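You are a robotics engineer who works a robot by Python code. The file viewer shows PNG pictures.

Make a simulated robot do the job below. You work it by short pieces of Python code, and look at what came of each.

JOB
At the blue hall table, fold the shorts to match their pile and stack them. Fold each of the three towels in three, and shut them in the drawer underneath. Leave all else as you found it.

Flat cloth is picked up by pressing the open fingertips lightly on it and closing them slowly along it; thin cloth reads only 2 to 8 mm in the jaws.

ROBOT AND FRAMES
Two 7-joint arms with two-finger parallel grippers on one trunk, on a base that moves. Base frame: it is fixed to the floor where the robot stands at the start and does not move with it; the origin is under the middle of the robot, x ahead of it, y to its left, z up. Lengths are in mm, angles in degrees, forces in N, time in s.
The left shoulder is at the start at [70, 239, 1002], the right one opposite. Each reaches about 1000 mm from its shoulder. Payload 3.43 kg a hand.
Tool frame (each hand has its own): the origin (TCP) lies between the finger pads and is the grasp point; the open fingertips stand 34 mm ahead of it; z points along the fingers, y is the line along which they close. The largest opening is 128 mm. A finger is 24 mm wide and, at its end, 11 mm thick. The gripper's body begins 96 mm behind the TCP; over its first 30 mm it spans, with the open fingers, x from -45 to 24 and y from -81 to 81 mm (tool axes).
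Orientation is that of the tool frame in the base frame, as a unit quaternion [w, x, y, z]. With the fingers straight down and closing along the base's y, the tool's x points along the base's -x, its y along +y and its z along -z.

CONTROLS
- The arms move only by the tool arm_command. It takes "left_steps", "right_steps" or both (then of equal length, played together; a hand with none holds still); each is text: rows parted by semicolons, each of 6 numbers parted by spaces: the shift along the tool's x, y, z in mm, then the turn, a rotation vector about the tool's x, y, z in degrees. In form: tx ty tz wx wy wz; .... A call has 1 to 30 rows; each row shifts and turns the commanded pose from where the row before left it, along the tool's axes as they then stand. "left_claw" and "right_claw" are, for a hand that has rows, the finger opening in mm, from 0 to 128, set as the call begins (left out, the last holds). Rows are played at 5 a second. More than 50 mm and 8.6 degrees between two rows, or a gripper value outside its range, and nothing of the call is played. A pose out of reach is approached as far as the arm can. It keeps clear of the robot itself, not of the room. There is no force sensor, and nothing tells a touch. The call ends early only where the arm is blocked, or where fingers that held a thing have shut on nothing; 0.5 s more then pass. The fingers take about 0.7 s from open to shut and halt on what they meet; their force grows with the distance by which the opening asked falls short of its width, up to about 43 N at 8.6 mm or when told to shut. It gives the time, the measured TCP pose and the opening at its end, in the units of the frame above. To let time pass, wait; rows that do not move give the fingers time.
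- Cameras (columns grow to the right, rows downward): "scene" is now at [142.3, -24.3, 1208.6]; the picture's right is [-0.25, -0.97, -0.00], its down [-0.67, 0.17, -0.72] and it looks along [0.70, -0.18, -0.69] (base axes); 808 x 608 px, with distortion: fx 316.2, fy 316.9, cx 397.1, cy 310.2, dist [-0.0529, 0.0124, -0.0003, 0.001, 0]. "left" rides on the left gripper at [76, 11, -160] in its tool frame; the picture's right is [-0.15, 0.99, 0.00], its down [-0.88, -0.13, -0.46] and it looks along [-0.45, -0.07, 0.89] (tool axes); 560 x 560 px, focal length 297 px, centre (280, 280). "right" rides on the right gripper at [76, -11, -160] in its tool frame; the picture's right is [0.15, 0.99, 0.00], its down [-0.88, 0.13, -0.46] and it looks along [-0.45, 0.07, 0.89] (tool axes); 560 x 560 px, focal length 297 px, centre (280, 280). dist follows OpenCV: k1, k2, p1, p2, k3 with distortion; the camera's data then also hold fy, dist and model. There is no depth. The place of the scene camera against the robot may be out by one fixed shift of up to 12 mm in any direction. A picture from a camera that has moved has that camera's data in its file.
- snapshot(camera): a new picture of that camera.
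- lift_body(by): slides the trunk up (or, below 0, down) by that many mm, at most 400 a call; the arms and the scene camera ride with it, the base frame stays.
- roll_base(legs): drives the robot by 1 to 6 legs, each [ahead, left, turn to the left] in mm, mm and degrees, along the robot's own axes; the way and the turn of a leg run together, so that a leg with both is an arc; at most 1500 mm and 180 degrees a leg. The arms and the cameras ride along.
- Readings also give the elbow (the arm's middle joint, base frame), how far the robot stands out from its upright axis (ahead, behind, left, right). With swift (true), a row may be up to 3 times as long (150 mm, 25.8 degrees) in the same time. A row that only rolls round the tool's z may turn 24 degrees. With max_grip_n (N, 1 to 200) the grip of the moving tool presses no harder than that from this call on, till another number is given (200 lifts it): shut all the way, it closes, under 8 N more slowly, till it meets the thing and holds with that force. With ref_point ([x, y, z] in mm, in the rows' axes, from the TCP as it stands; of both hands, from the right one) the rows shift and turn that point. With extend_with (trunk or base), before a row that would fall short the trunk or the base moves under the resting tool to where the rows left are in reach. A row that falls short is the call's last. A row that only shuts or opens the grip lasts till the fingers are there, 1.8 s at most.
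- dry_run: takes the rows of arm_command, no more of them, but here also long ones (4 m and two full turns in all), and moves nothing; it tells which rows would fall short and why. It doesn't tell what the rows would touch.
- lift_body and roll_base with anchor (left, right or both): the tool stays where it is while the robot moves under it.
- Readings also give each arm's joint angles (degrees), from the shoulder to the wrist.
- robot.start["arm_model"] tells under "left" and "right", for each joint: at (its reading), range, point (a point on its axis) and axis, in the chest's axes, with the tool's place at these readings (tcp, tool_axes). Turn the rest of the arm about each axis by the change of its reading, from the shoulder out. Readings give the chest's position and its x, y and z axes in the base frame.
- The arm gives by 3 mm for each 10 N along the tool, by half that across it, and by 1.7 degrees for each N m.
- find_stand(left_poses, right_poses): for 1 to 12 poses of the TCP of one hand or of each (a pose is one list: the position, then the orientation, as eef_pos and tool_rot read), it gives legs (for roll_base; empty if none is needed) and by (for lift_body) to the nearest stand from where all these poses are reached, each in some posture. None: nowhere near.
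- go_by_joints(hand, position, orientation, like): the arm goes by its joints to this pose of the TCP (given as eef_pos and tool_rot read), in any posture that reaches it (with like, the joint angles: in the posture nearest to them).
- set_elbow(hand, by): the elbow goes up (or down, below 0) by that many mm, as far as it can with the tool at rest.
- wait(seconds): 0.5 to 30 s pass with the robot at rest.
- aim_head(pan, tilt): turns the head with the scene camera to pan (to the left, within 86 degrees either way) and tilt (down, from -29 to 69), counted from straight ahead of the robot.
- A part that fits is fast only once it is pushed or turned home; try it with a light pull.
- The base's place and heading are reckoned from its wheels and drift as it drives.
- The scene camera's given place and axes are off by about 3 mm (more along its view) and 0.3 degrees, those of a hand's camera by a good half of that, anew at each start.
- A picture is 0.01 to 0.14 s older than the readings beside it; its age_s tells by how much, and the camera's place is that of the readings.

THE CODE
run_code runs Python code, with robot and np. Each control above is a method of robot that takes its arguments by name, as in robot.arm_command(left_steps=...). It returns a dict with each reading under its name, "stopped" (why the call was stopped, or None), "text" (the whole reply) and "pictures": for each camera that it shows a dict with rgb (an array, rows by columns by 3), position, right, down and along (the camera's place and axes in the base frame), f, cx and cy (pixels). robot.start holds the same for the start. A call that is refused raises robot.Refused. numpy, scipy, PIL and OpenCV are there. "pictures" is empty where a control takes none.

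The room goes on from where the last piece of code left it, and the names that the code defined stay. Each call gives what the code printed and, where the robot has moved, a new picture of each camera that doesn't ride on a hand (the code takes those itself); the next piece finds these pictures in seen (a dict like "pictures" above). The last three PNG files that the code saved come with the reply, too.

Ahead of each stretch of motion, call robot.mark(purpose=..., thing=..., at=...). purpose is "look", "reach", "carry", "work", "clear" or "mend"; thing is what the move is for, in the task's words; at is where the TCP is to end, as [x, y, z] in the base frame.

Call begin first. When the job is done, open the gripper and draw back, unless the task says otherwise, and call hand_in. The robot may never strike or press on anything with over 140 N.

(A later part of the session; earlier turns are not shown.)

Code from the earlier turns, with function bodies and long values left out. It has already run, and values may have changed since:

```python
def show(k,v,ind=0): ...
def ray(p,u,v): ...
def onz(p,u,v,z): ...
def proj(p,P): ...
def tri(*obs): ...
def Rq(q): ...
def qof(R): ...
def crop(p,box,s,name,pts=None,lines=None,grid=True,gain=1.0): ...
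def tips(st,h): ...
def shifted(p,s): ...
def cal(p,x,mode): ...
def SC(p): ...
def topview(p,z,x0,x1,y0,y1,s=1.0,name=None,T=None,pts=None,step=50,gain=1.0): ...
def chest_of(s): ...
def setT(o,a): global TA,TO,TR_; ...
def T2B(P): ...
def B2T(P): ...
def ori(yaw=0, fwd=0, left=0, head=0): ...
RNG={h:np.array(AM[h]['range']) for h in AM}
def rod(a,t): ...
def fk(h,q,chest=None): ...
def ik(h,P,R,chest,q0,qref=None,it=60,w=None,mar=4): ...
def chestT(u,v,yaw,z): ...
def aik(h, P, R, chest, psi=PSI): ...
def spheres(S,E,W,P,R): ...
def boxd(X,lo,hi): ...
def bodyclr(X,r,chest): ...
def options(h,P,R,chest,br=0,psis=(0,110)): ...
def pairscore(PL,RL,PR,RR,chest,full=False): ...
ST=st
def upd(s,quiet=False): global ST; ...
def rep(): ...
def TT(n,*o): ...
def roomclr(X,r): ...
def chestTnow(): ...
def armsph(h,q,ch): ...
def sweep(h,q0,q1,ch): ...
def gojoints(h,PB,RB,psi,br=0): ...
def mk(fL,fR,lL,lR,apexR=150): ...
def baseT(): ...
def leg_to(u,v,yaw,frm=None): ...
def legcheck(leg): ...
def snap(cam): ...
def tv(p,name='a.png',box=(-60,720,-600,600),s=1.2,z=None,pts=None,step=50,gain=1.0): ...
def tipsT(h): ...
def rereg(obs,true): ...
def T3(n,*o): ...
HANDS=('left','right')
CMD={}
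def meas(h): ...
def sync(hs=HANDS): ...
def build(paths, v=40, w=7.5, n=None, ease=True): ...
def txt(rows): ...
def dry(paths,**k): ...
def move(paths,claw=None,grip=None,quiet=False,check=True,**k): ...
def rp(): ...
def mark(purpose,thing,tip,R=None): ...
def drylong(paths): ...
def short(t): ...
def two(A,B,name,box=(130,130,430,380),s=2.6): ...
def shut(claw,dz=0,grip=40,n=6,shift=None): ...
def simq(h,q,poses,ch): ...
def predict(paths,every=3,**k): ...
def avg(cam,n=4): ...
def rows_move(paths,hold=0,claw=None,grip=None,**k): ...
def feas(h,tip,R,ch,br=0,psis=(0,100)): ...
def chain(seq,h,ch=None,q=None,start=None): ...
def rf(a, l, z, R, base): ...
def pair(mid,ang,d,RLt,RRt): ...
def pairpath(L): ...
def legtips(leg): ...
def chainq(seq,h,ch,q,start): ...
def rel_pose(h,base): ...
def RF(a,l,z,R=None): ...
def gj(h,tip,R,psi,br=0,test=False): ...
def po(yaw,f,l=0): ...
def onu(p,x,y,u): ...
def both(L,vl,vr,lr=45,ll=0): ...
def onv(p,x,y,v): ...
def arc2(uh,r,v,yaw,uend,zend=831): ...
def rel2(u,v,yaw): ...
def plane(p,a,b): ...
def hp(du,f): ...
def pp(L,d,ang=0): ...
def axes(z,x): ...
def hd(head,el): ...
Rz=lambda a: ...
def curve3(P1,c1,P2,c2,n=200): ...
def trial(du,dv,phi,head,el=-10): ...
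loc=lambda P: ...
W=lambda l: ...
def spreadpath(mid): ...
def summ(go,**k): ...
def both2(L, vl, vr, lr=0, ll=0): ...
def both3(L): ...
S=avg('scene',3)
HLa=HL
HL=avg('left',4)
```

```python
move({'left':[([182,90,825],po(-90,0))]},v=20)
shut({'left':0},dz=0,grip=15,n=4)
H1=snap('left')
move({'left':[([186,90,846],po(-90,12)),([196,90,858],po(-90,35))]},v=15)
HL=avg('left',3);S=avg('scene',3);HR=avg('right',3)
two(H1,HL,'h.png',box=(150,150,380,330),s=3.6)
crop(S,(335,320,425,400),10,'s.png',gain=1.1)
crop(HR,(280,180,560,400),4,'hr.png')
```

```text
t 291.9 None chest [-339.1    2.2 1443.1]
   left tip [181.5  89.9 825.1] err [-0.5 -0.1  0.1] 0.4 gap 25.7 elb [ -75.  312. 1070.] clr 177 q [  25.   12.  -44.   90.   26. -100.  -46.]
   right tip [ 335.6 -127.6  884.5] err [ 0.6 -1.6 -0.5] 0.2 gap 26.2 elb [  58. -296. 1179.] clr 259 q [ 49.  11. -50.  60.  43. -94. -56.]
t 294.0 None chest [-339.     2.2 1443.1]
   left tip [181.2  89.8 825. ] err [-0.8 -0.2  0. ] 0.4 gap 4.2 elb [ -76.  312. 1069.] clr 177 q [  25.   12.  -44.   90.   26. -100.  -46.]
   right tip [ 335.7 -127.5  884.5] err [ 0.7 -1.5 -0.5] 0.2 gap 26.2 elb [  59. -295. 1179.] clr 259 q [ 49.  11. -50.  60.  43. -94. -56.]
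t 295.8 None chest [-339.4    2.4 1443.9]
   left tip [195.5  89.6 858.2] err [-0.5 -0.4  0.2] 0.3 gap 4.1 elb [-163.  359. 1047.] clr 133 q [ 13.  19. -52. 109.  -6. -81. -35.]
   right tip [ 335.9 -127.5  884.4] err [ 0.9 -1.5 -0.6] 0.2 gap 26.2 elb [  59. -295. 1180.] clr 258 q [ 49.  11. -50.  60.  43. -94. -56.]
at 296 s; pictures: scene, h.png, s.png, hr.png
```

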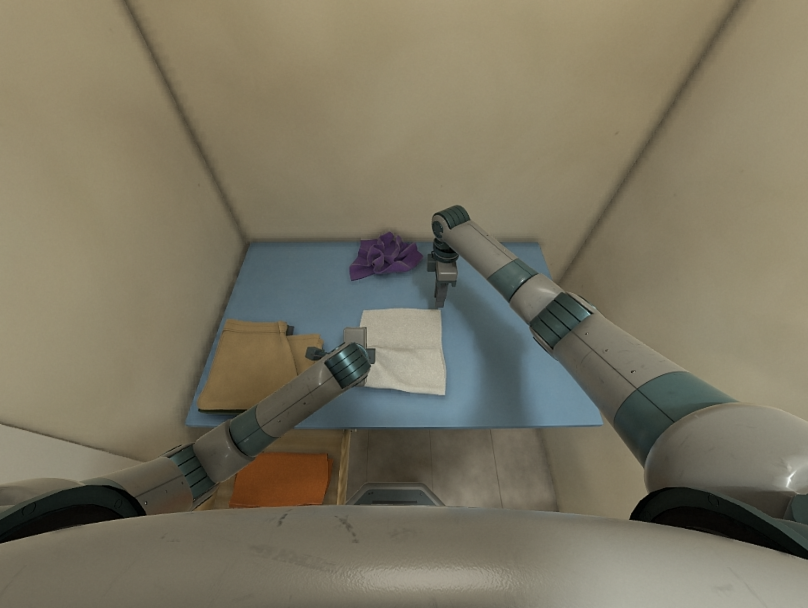

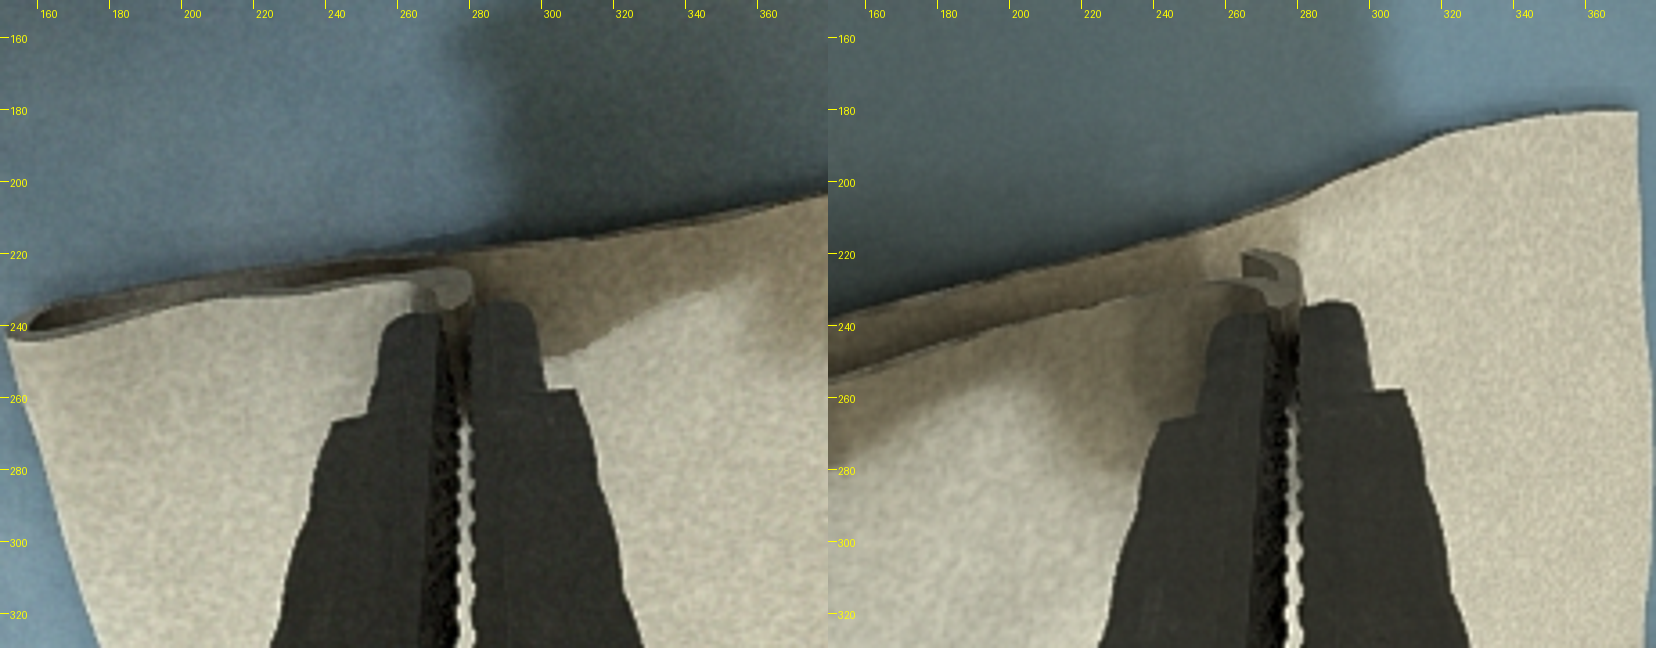

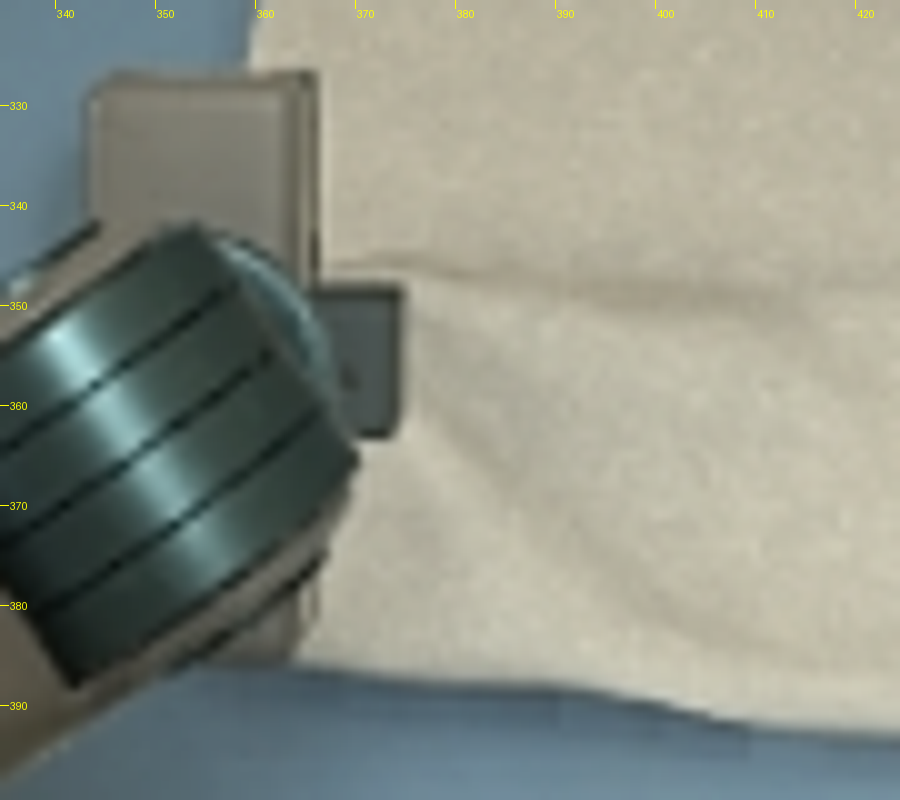

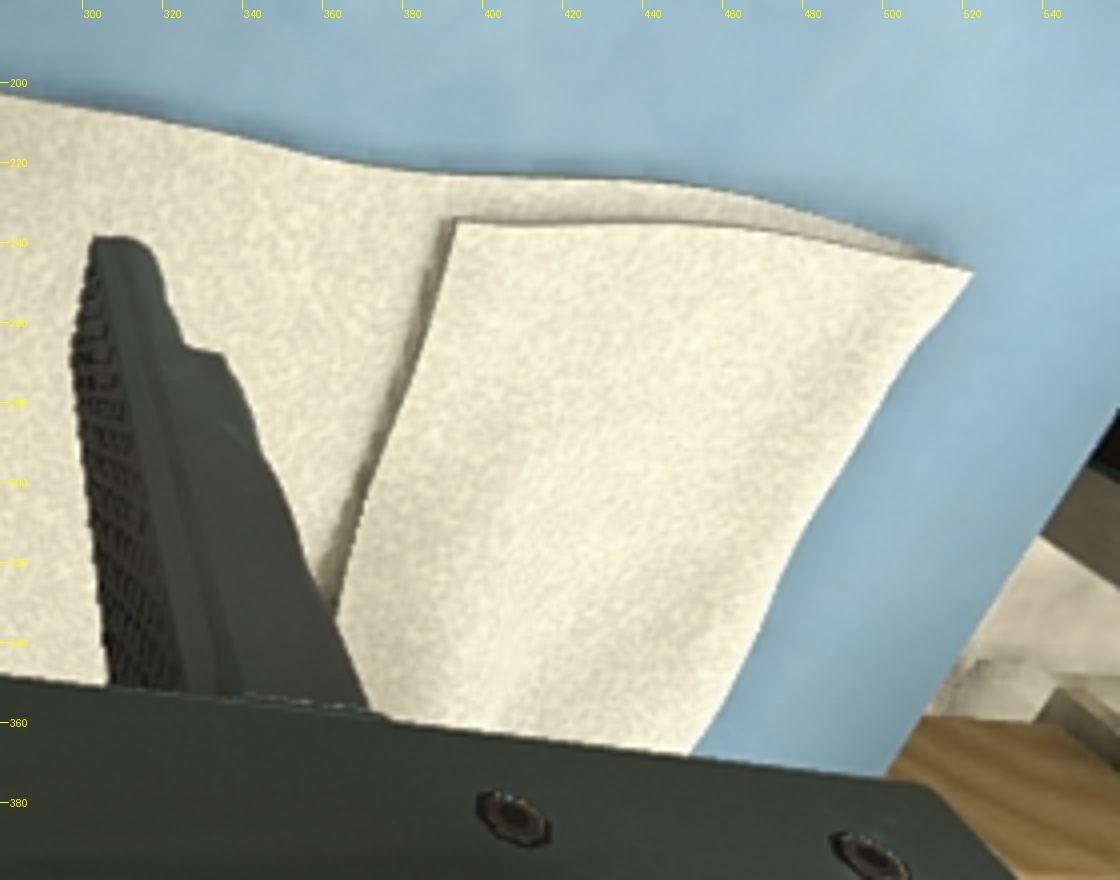

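```python
move({'left':[([205,90,828],po(-90,40)),([202,90,819],po(-90,38)),([189,90,813],po(-90,24)),([185,90,805.5],po(-90,0))]},v=10,w=6)
H1=avg('left',2)
crop(H1,(190,170,350,300),6,'h.png')
```

```text
t 298.8 None chest [-340.     2.1 1443.9]
   left tip [185.2  89.2 808.9] err [ 0.2 -0.8  3.4] 0.5 gap 4.1 elb [ -72.  310. 1071.] clr 178 q [ 25.  12. -45.  87.  26. -97. -46.]
   right tip [ 335.1 -127.6  884.9] err [ 0.1 -1.6 -0.1] 0.2 gap 26.2 elb [  59. -295. 1179.] clr 259 q [ 49.  11. -50.  60.  43. -94. -56.]
at 299 s; pictures: scene, h.png
```

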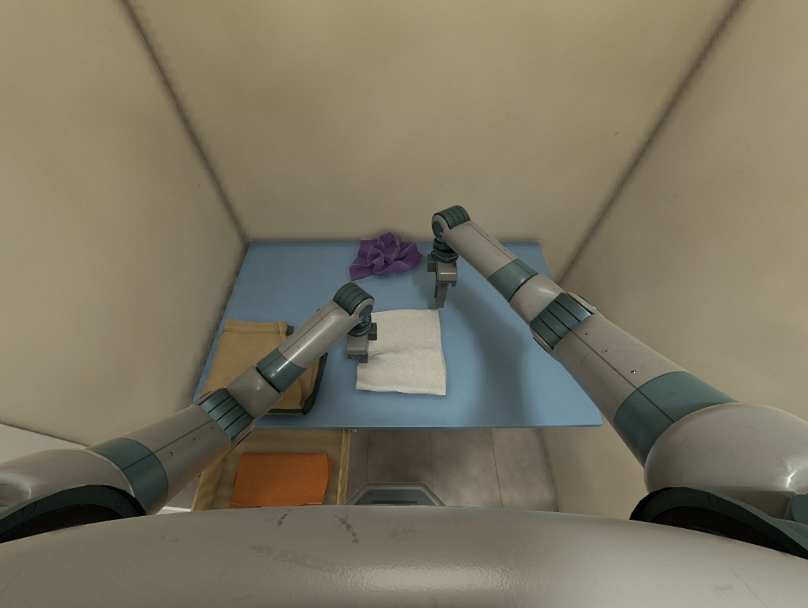

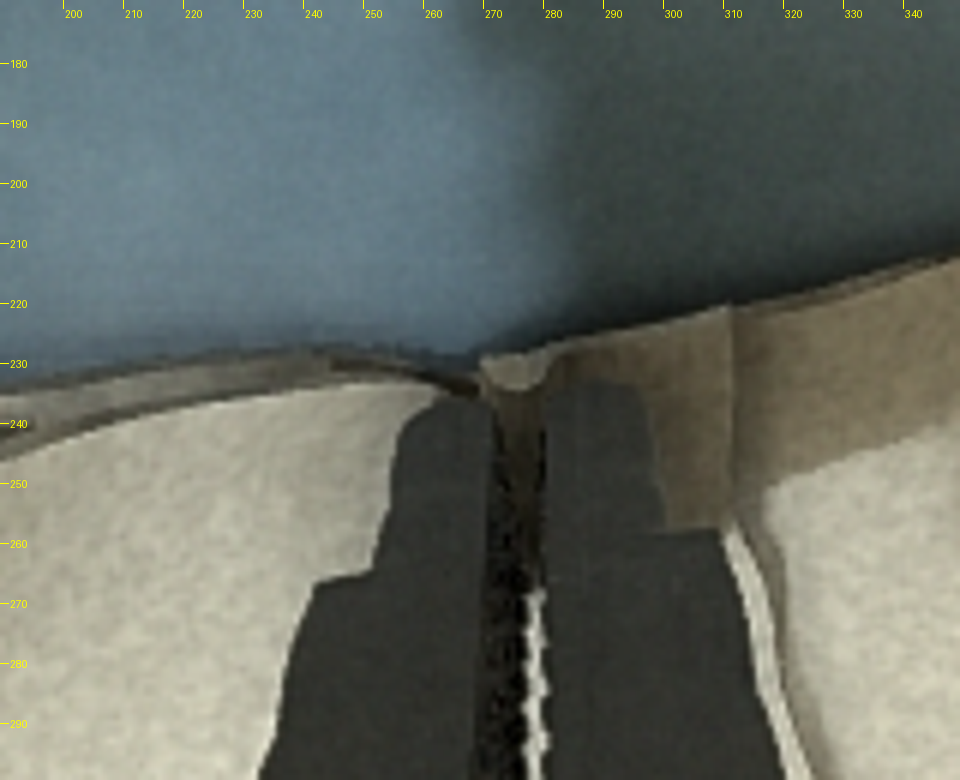

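```python
mark('clear','grey towel',[335,85,885],po(-90,-4))
shut({'left':28},dz=1.5,grip=30,n=3)
H1=snap('left')
move({'left':[([186,90,835],po(-90,0)),([230,88,865],po(-90,-1)),([330,86,875],po(-90,-4))]},v=30)
S=avg('scene',3);HL=avg('left',3);HR=avg('right',2)
tv(S,'t.png',box=(-20,460,-240,240),s=2,z=806,step=20,gain=1.2)
two(HL,HR,'h.png',box=(0,100,560,380),s=1.6)
crop(H1,(190,170,350,300),5,'h1.png')
```

```text
t 299.6 None chest [-339.1    2.2 1443.8]
   left tip [184.5  89.4 808.2] err [-0.5 -0.6  1.2] 0.4 gap 27.5 elb [ -73.  311. 1071.] clr 177 q [ 25.  12. -45.  87.  26. -97. -46.]
   right tip [ 335.7 -127.5  884.7] err [ 0.7 -1.5 -0.3] 0.2 gap 26.2 elb [  59. -295. 1179.] clr 259 q [ 49.  11. -50.  60.  43. -94. -56.]
t 302.0 None chest [-338.2    2.1 1443.9]
   left tip [329.9  85.7 874.8] err [-0.1 -0.3 -0.2] 0.1 gap 28.1 elb [  49.  250. 1161.] clr 242 q [ 46.   4. -42.  58.  33. -96. -58.]
   right tip [ 335.7 -127.7  884.4] err [ 0.7 -1.7 -0.6] 0.2 gap 26.2 elb [  58. -296. 1179.] clr 259 q [ 49.  11. -50.  60.  43. -94. -56.]
at 302 s; pictures: scene, t.png, h.png, h1.png
```

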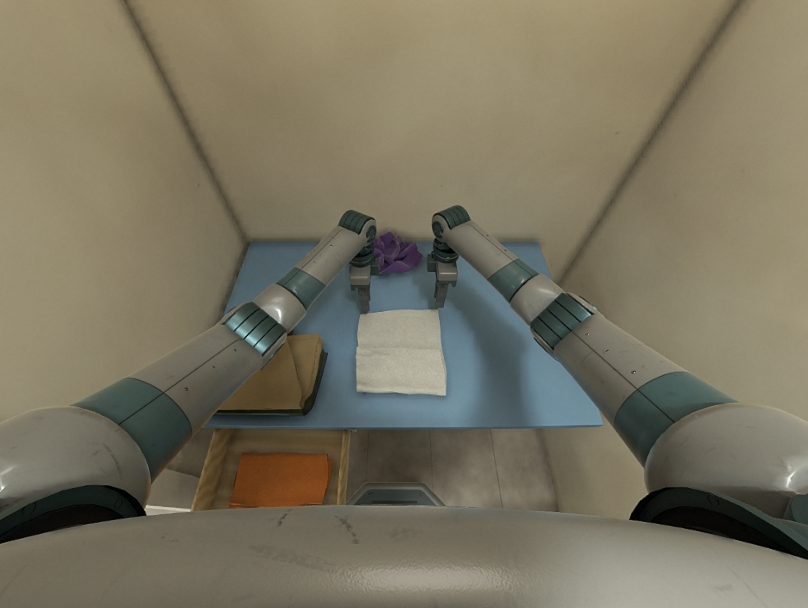

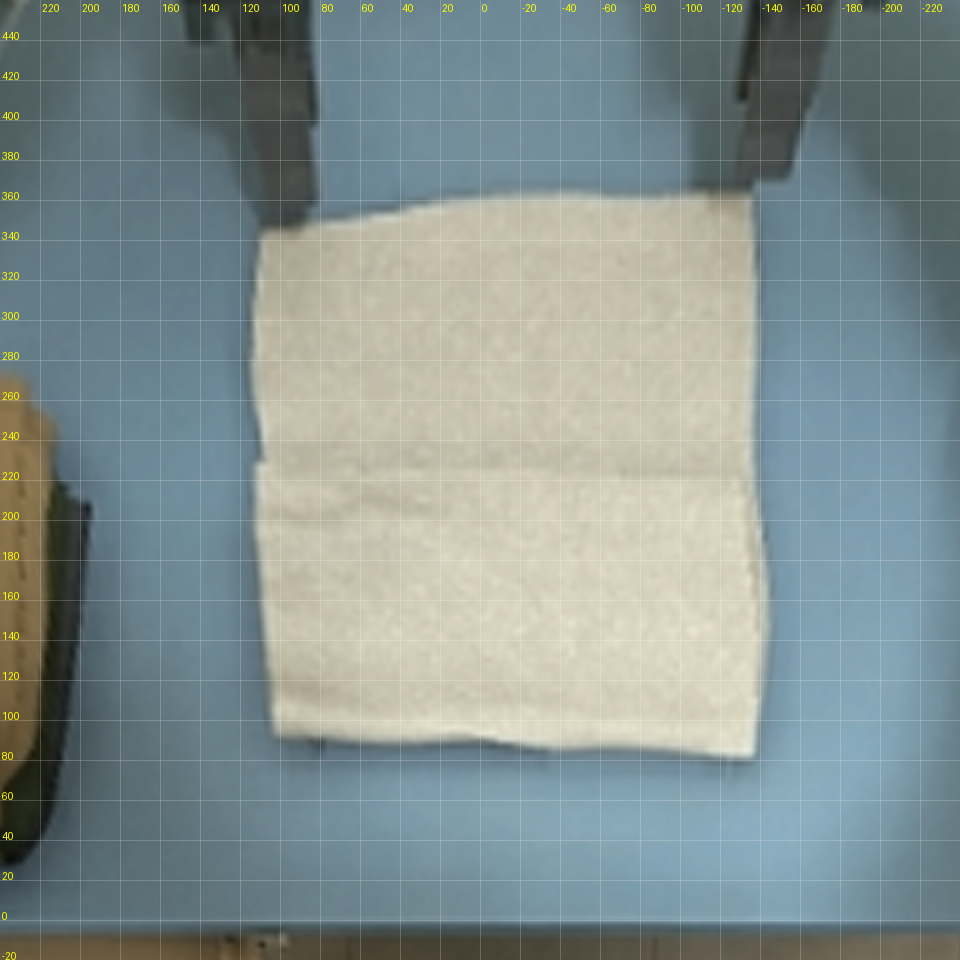

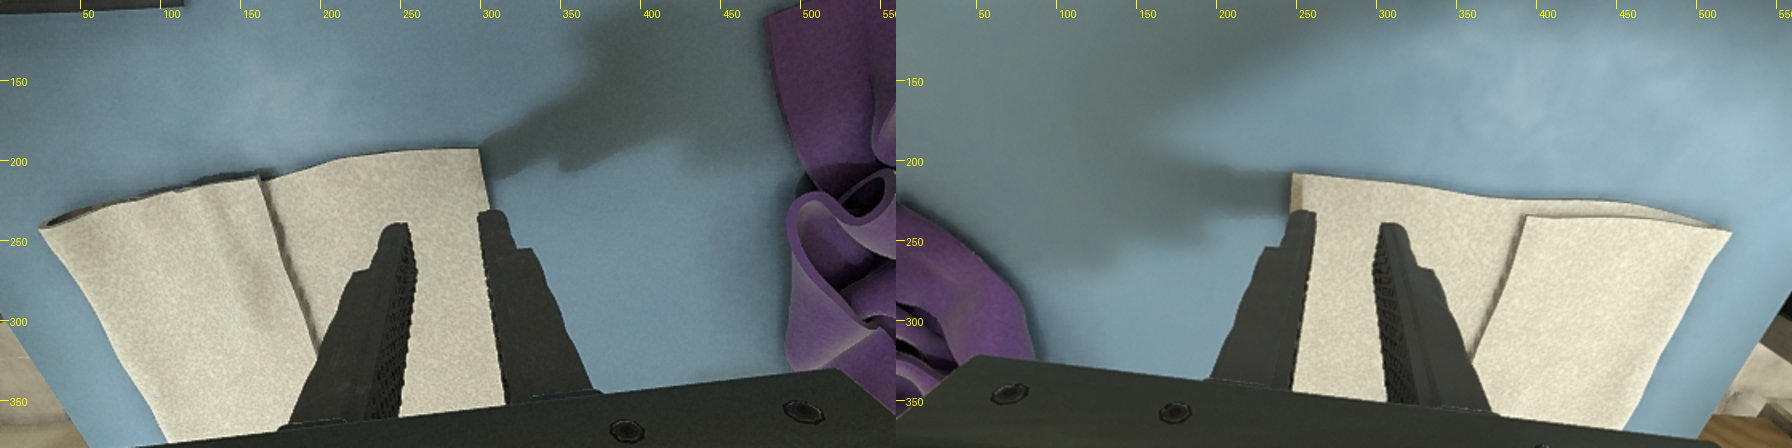

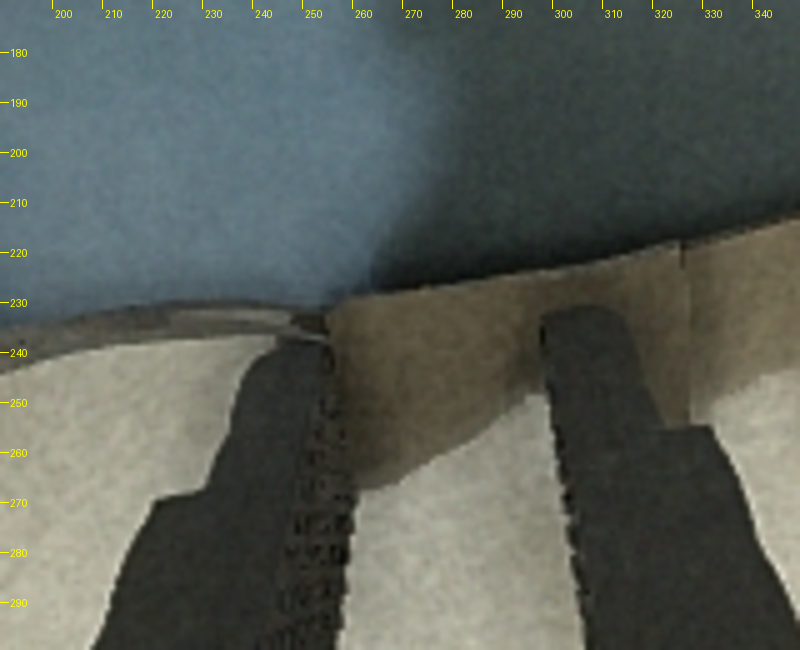

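```python
cl=B2T(onz(HL,299.5,193,802));cr=B2T(onz(HR,247,208,802));print(cl,cr)
tl=[cl[0]+1+5-23,cl[1]-17,798];tr=[cr[0]+5-23,cr[1]+17,798]
mark('reach','grey towel',tl,po(-90,-4))
go={'left':[([tl[0],tl[1],830],po(-90,-4)),(tl,po(-90,-4))],'right':[([tr[0],tr[1],835],po(90,-4)),(tr,po(90,-4))]}
move(go,claw={'left':46,'right':46},v=22)
H1=snap('left');H2=snap('right')
shut({'left':0,'right':0},dz=1,grip=30,n=6)
S=avg('scene',3);HL=avg('left',2);HR=avg('right',2)
tv(S,'t.png',box=(-20,460,-240,240),s=2,z=806,step=20,gain=1.2)
two(H1,H2,'h1.png',box=(180,170,380,300),s=3)
two(HL,HR,'h.png',box=(0,130,560,380),s=1.6)
```

```text
[345.4 109.9 802. ] [ 360.9 -134.2  802. ]
t 303.7 None chest [-341.9    2.6 1444.4]
   left tip [328.4  92.4 802.2] err [ 0.  -0.4  4.2] 0.2 gap 45.9 elb [  46.  227. 1159.] clr 187 q [ 45.   1. -43.  43.  32. -83. -63.]
   right tip [ 344.3 -118.7  802.6] err [ 1.4 -1.5  4.6] 0.2 gap 45.9 elb [  63. -240. 1180.] clr 189 q [ 49.   4. -51.  38.  41. -79. -64.]
t 305.8 None chest [-341.2    2.5 1444. ]
   left tip [328.7  92.1 802.4] err [ 0.3 -0.7  3.4] 0.3 gap 6.5 elb [  46.  227. 1159.] clr 188 q [ 45.   1. -43.  43.  32. -84. -63.]
   right tip [ 344.  -118.6  802.7] err [ 1.1 -1.4  3.7] 0.3 gap 4.8 elb [  63. -240. 1180.] clr 189 q [ 49.   4. -51.  38.  41. -80. -65.]
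at 306 s; pictures: scene, t.png, h1.png, h.png
```

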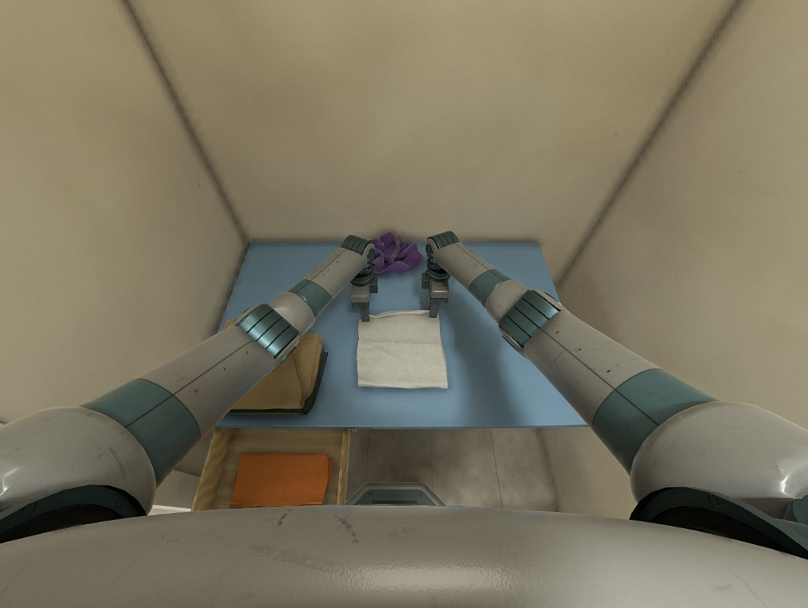

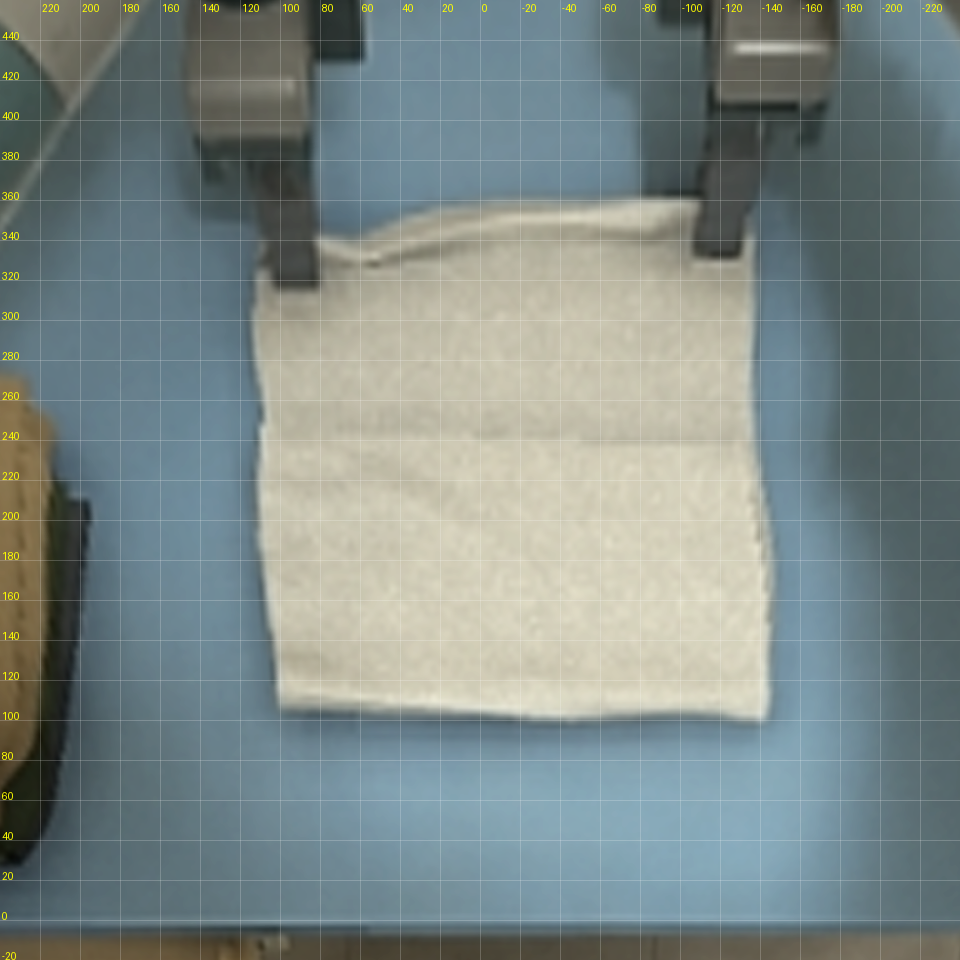

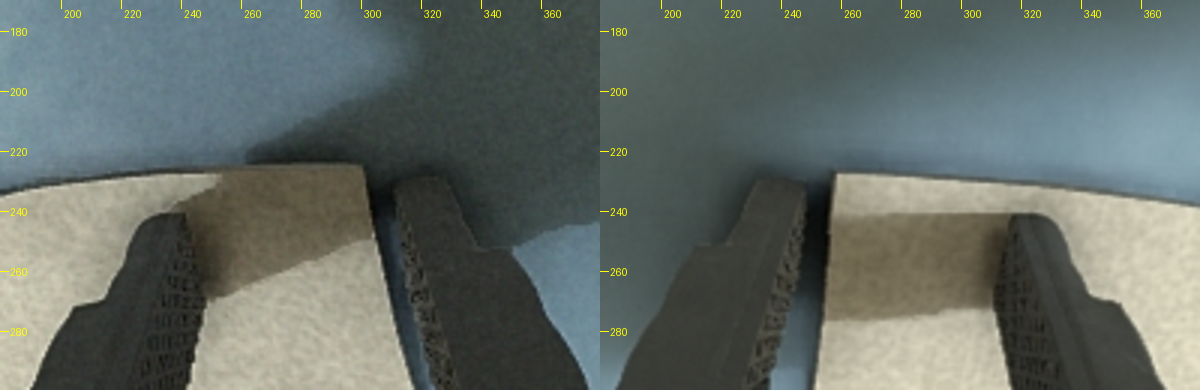

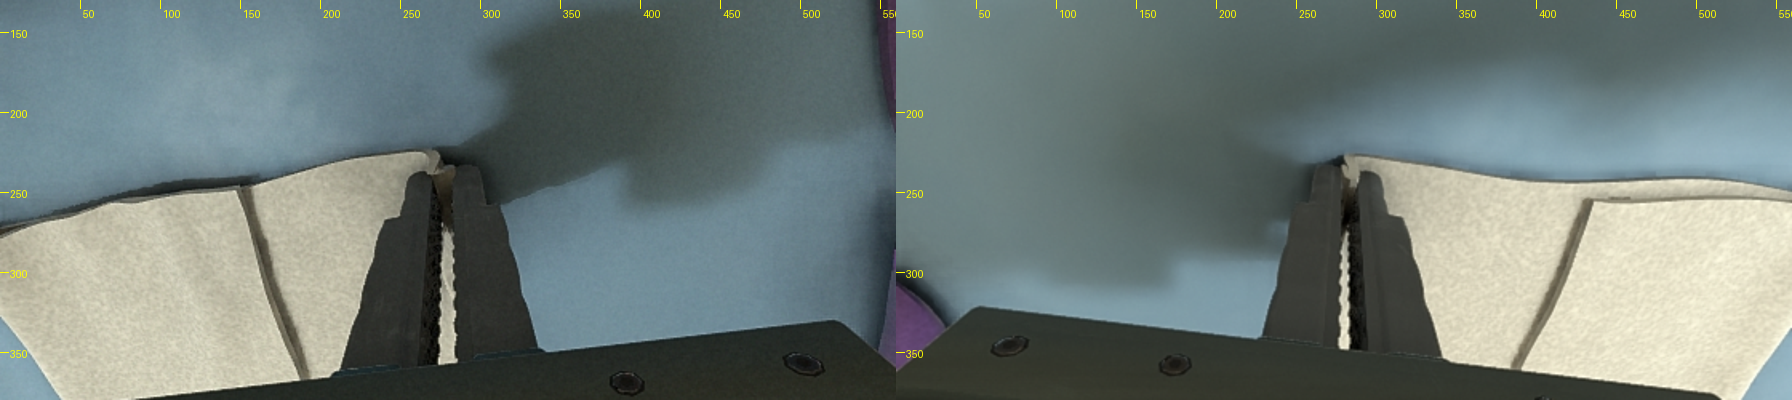

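```python
pl=arc2(236,90,92,-90,153);pr=arc2(242,100,-119,90,149)
for i,(a,b) in enumerate(zip(pl,pr)):
    a[0][1]=93-i*1.0;b[0][1]=-118-i*1.0
go={'left':pl,'right':pr}
summ(go,v=25)
mark('work','grey towel',[151,-16,831],po(90,48))
move(go,v=25)
S=avg('scene',3);HL=avg('left',2);HR=avg('right',2)
tv(S,'t.png',box=(-20,460,-240,240),s=2,z=812,step=20,gain=1.2)
two(HL,HR,'h.png',box=(130,130,430,350),s=2.8)
```

```text
left 13 q [  5.  22. -59. 107. -28. -69. -21.] elb [-221.  378. 1040.] clr 115 59 mar [ 71.  25.  88.  31. 133.  21. 111.] dq 11.0 e 0
   right 13 q [  9.  29. -65. 110. -26. -69. -14.] elb [-201. -421. 1064.] clr 103 78 mar [ 75.  29.  82.  28. 123.  25. 110.] dq 13.0 e 0
   dist [210, 211, 211, 211, 211, 211, 211, 211, 211, 211, 211, 211, 211]
t 309.0 None chest [-342.     2.1 1443.9]
   left tip [152.8  88.  831.1] err [-0.2 -1.   0.1] 0.2 gap 4.9 elb [-222.  378. 1040.] clr 119 q [  5.  22. -59. 108. -28. -69. -21.]
   right tip [ 149.3 -123.5  831.1] err [ 0.3 -1.5  0.1] 0.2 gap 4.2 elb [-200. -423. 1064.] clr 104 q [  9.  30. -65. 110. -26. -70. -14.]
at 309 s; pictures: scene, t.png, h.png
```

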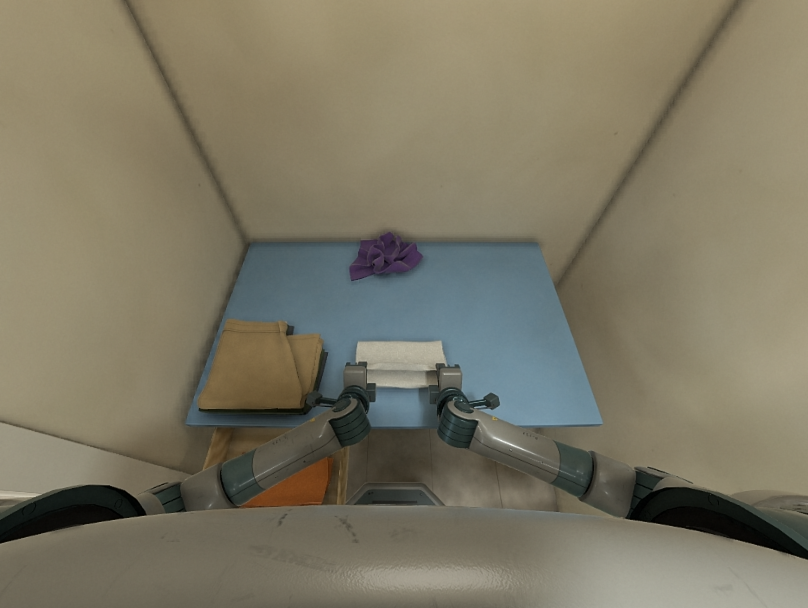

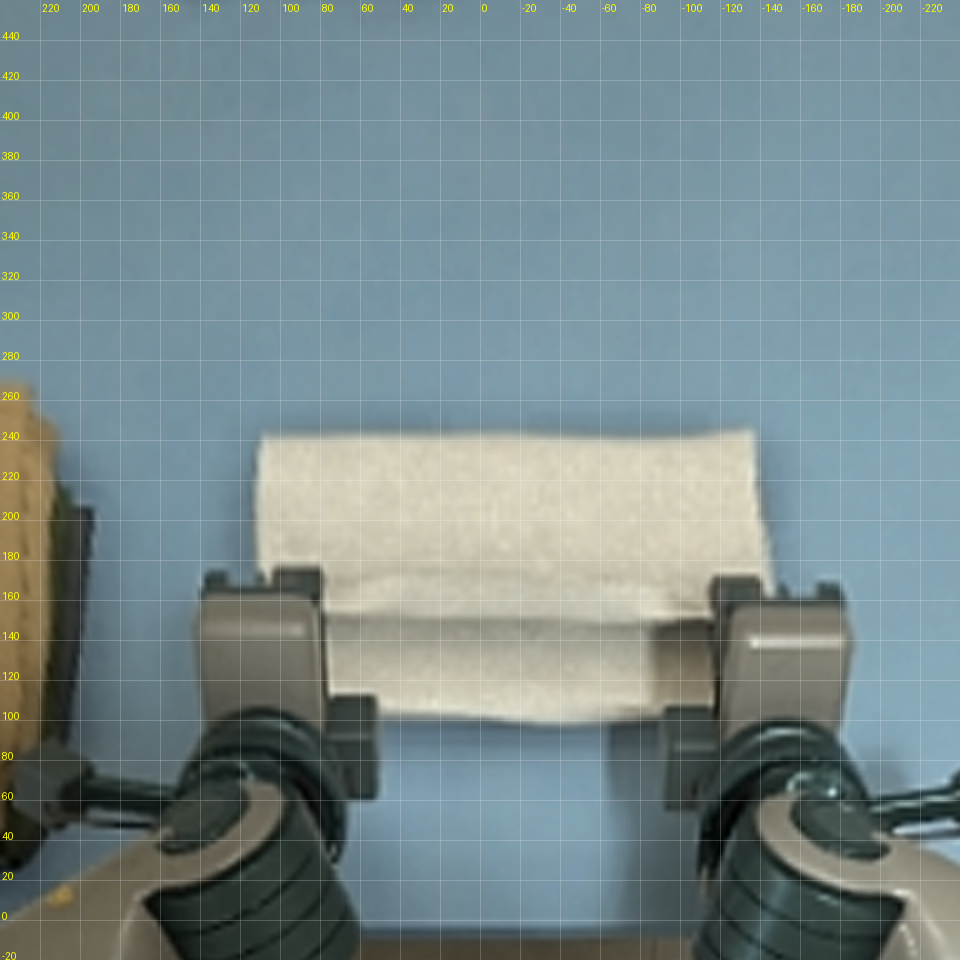

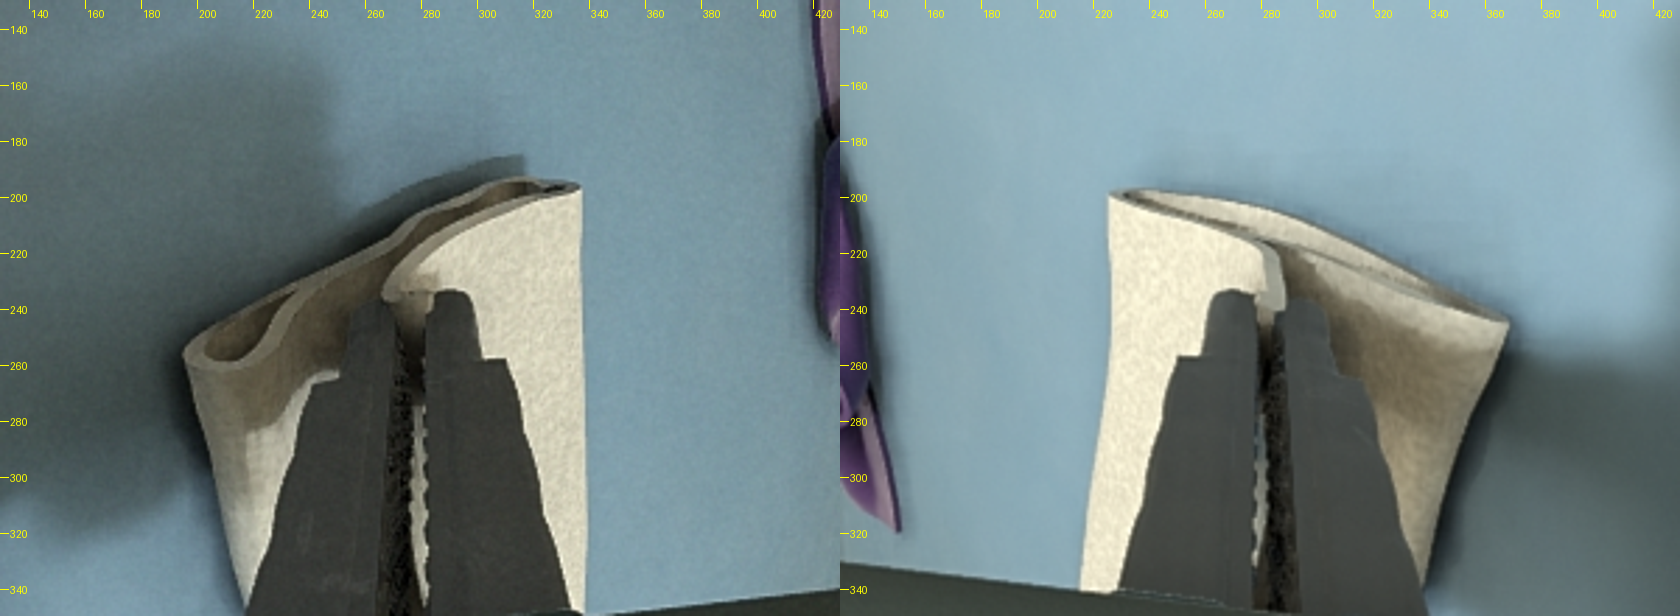

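```python
gl=rel2(153,89,-90);gr=rel2(149,-122,90)
gl[2][0][2]=831;gl[1][0][2]=829
mark('clear','grey towel',[80,-16,880],po(90,24))
rows_move({'left':gl,'right':gr},hold=2,claw={'left':24,'right':24},v=22)
S=avg('scene',3);HL=avg('left',2);HR=avg('right',2)
tv(S,'t.png',box=(-20,460,-240,240),s=2,z=815,step=20,gain=1.2)
two(HL,HR,'h.png',box=(130,100,430,350),s=2.8)
```

```text
t 311.5 None chest [-341.5    2.  1443.8]
   left tip [ 83.   88.2 879.7] err [ 0.  -0.8 -0.3] 0.2 gap 24.0 elb [-191.  373. 1043.] clr 120 q [  9.  21. -54. 123.  -0. -98. -33.]
   right tip [  79.1 -123.3  879.5] err [ 0.1 -1.3 -0.5] 0.2 gap 24.3 elb [-166. -430. 1076.] clr 129 q [ 14.  30. -61. 126.   5. -94. -24.]
at 312 s; pictures: scene, t.png, h.png
```

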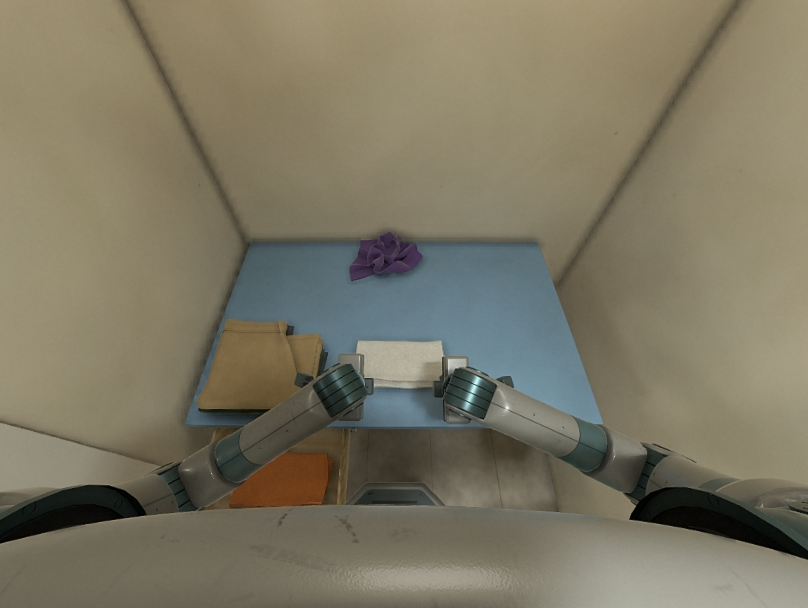

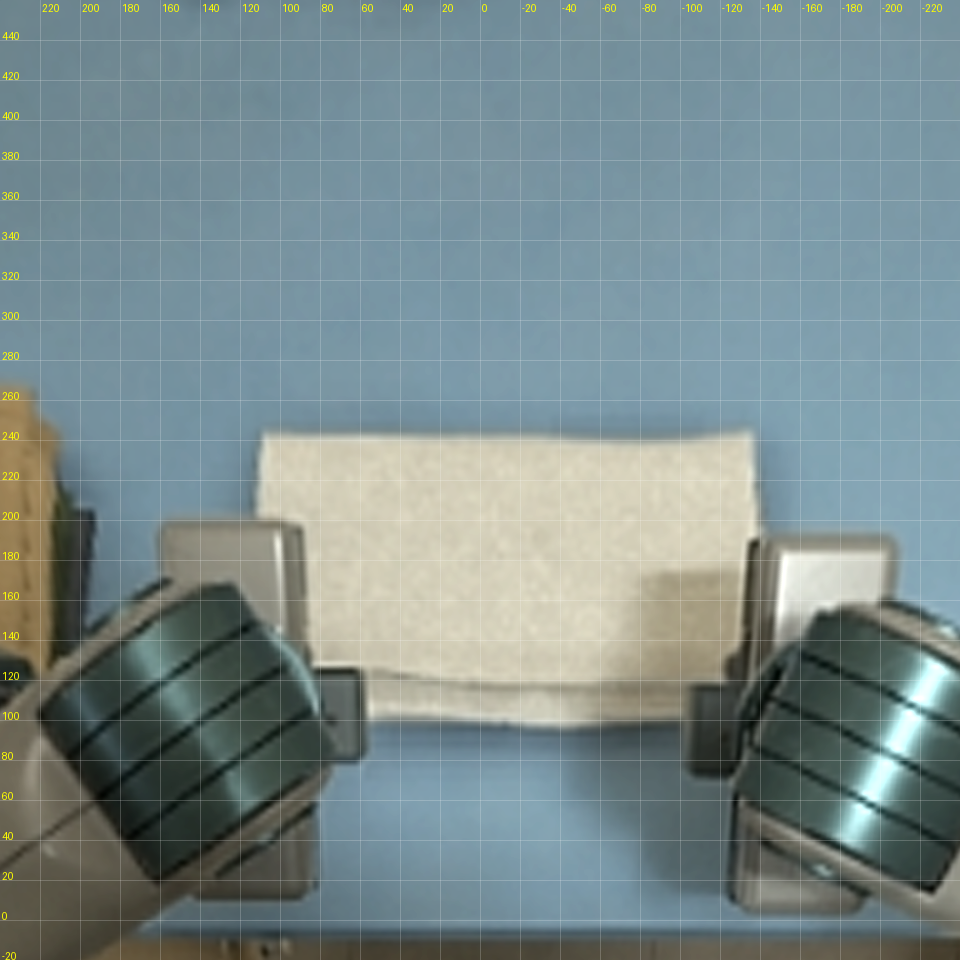

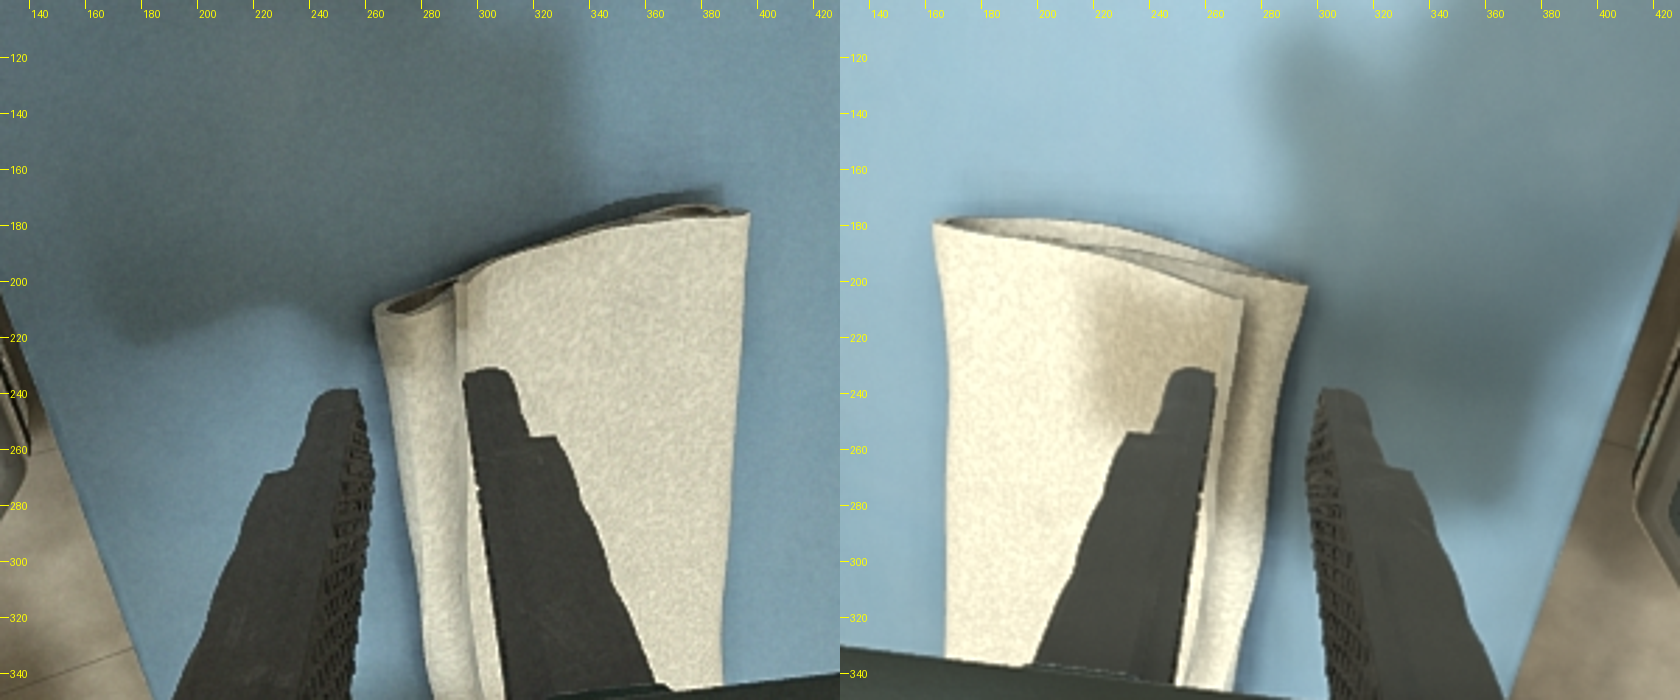

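```python
for x,y in[(263,210),(268,240),(272,270)]:print('L near',B2T(onz(HL,x,y,810)).round())
for x,y in[(296,202),(289,230),(283,262)]:print('R near',B2T(onz(HR,x,y,808)).round())
print('top edges',B2T(onz(HL,292,200,816)).round(),B2T(onz(HR,273,206,816)).round())
def summ2(go,q0,start,ch,**k):
    old=dict(CMD);CMD.update(start);o=build(go,**k);CMD.update(old);res={}
    for h in o:
        Q=simq(h,q0[h],o[h][1],ch);XX=[armsph(h,q,ch) for q,e in Q];qq=np.array([q for q,e in Q]);res[h]=qq[-1]
        print('  ',h,len(Q),'q',qq[-1].round(),'elb',XX[-1][0][3].round(),'clr',round(min(roomclr(*x) for x in XX)),round(min(bodyclr(*x,ch) for x in XX)),'mar',np.minimum(qq-RNG[h][:,0],RNG[h][:,1]-qq).min(0).round(),'e',round(max(e for q,e in Q)))
    return res,{h:o[h][1][-1] for h in o}
q0={h:np.array(ST[h+'_joint angles']) for h in HANDS}
q1,s1=summ2(pp([(120,-18,840,14),(129,-18,801,10)],194),q0,dict(CMD),chestTnow())
q2,s2=summ2(pp([(128,-18,860,16),(120,-18,935,24)],194),q1,s1,chestTnow())
s3={h:(s2[h][0]+[-175,105,0],s2[h][1]) for h in s2}
for z in (1443,1389):
    s4={h:(s3[h][0]+[0,0,z-1443],s3[h][1]) for h in s3}
    print(z);summ2(pp([(-62,180,930,26),(-72,280,905,24),(-72,312,840,22),(-68,312,792,22),(-42,312,788,26),(-50,312,766,27),(-92,312,732,27),(-136,312,704,23),(-162,312,706,14),(-190,312,710,6),(-192,312,760,8),(-150,300,930,18)],194),q2,s4,chestT(-517,107,0,z))
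```

```text
L near [100. 103. 810.]
L near [ 99.  74. 810.]
L near [ 98.  44. 810.]
R near [  98. -143.  808.]
R near [ 100. -116.  808.]
R near [101. -83. 808.]
top edges [126. 107. 816.] [ 116. -137.  816.]
   left 4 q [ 16.  16. -50. 101.  15. -92. -39.] elb [-138.  335. 1047.] clr 129 86 mar [ 77.  39.  94.  25. 149.  18. 133.] e 0
   right 4 q [ 21.  25. -58. 103.  22. -88. -33.] elb [-115. -390. 1077.] clr 139 122 mar [ 82.  48.  87.  22. 142.  21. 139.] e 0
   left 5 q [  16.   18.  -52.  125.    5. -105.  -34.] elb [-140.  353. 1051.] clr 140 101 mar [ 82.  39.  95.  19. 150.  10. 134.] e 0
   right 5 q [  21.   28.  -58.  127.   13. -101.  -26.] elb [-116. -415. 1088.] clr 160 138 mar [ 87.  48.  89.  17. 143.  14. 140.] e 0
1443
   left 21 q [ -1.  52. -38. 139.  23. -89. -32.] elb [-427.  673. 1164.] clr 53 107 mar [ 59.  44.  96.   5. 141.  11. 130.] e 0
   right 21 q [  41.    3.  -91.  115.   25. -109.   10.] elb [-167. -122. 1121.] clr 98 0 mar [ 79.  23.  55.  18. 139.   6. 147.] e 0
1389
   left 22 q [  8.  55. -40. 141.  33. -92. -30.] elb [-388.  688. 1134.] clr 53 107 mar [ 56.  43.  96.   3. 131.   6. 129.] e 26
   right 22 q [  51.    1.  -94.  120.   36. -111.   20.] elb [-115. -107. 1122.] clr 54 56 mar [ 89.  24.  52.  15. 128.   4. 147.] e 0
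at 312 s; pictures: none, as the robot has not moved
```

```python
mark('reach','grey towel',[127,-18,801],po(90,10))
move(pp([(118,-18,845,14),(127,-18,801,10)],194),claw={'left':66,'right':66},v=22)
H1=snap('left');H2=snap('right')
shut({'left':0,'right':0},dz=1,grip=30,n=6)
HL=avg('left',2);HR=avg('right',2)
two(H1,H2,'h1.png',box=(160,170,400,320),s=3.3)
two(HL,HR,'h.png',box=(160,170,400,320),s=3.3)
```

```text
t 313.2 None chest [-344.5    2.2 1444.7]
   left tip [125.6  78.5 807.2] err [-1.4 -0.5  6.2] 0.5 gap 65.5 elb [-139.  334. 1048.] clr 157 q [ 16.  16. -50. 102.  15. -94. -39.]
   right tip [ 126.6 -116.5  807.6] err [-0.4 -1.5  6.6] 0.5 gap 65.3 elb [-115. -392. 1077.] clr 160 q [ 21.  25. -57. 104.  23. -89. -33.]
t 315.2 None chest [-342.6    2.  1444.1]
   left tip [128.6  76.8 807.3] err [ 1.6 -2.2  5.3] 0.4 gap 11.9 elb [-139.  335. 1047.] clr 158 q [ 16.  16. -50. 102.  14. -93. -39.]
   right tip [ 130.2 -115.5  807.1] err [ 3.2 -0.5  5.1] 0.8 gap 13.4 elb [-117. -392. 1076.] clr 159 q [ 21.  25. -57. 104.  22. -89. -32.]
at 315 s; pictures: scene, h1.png, h.png
```

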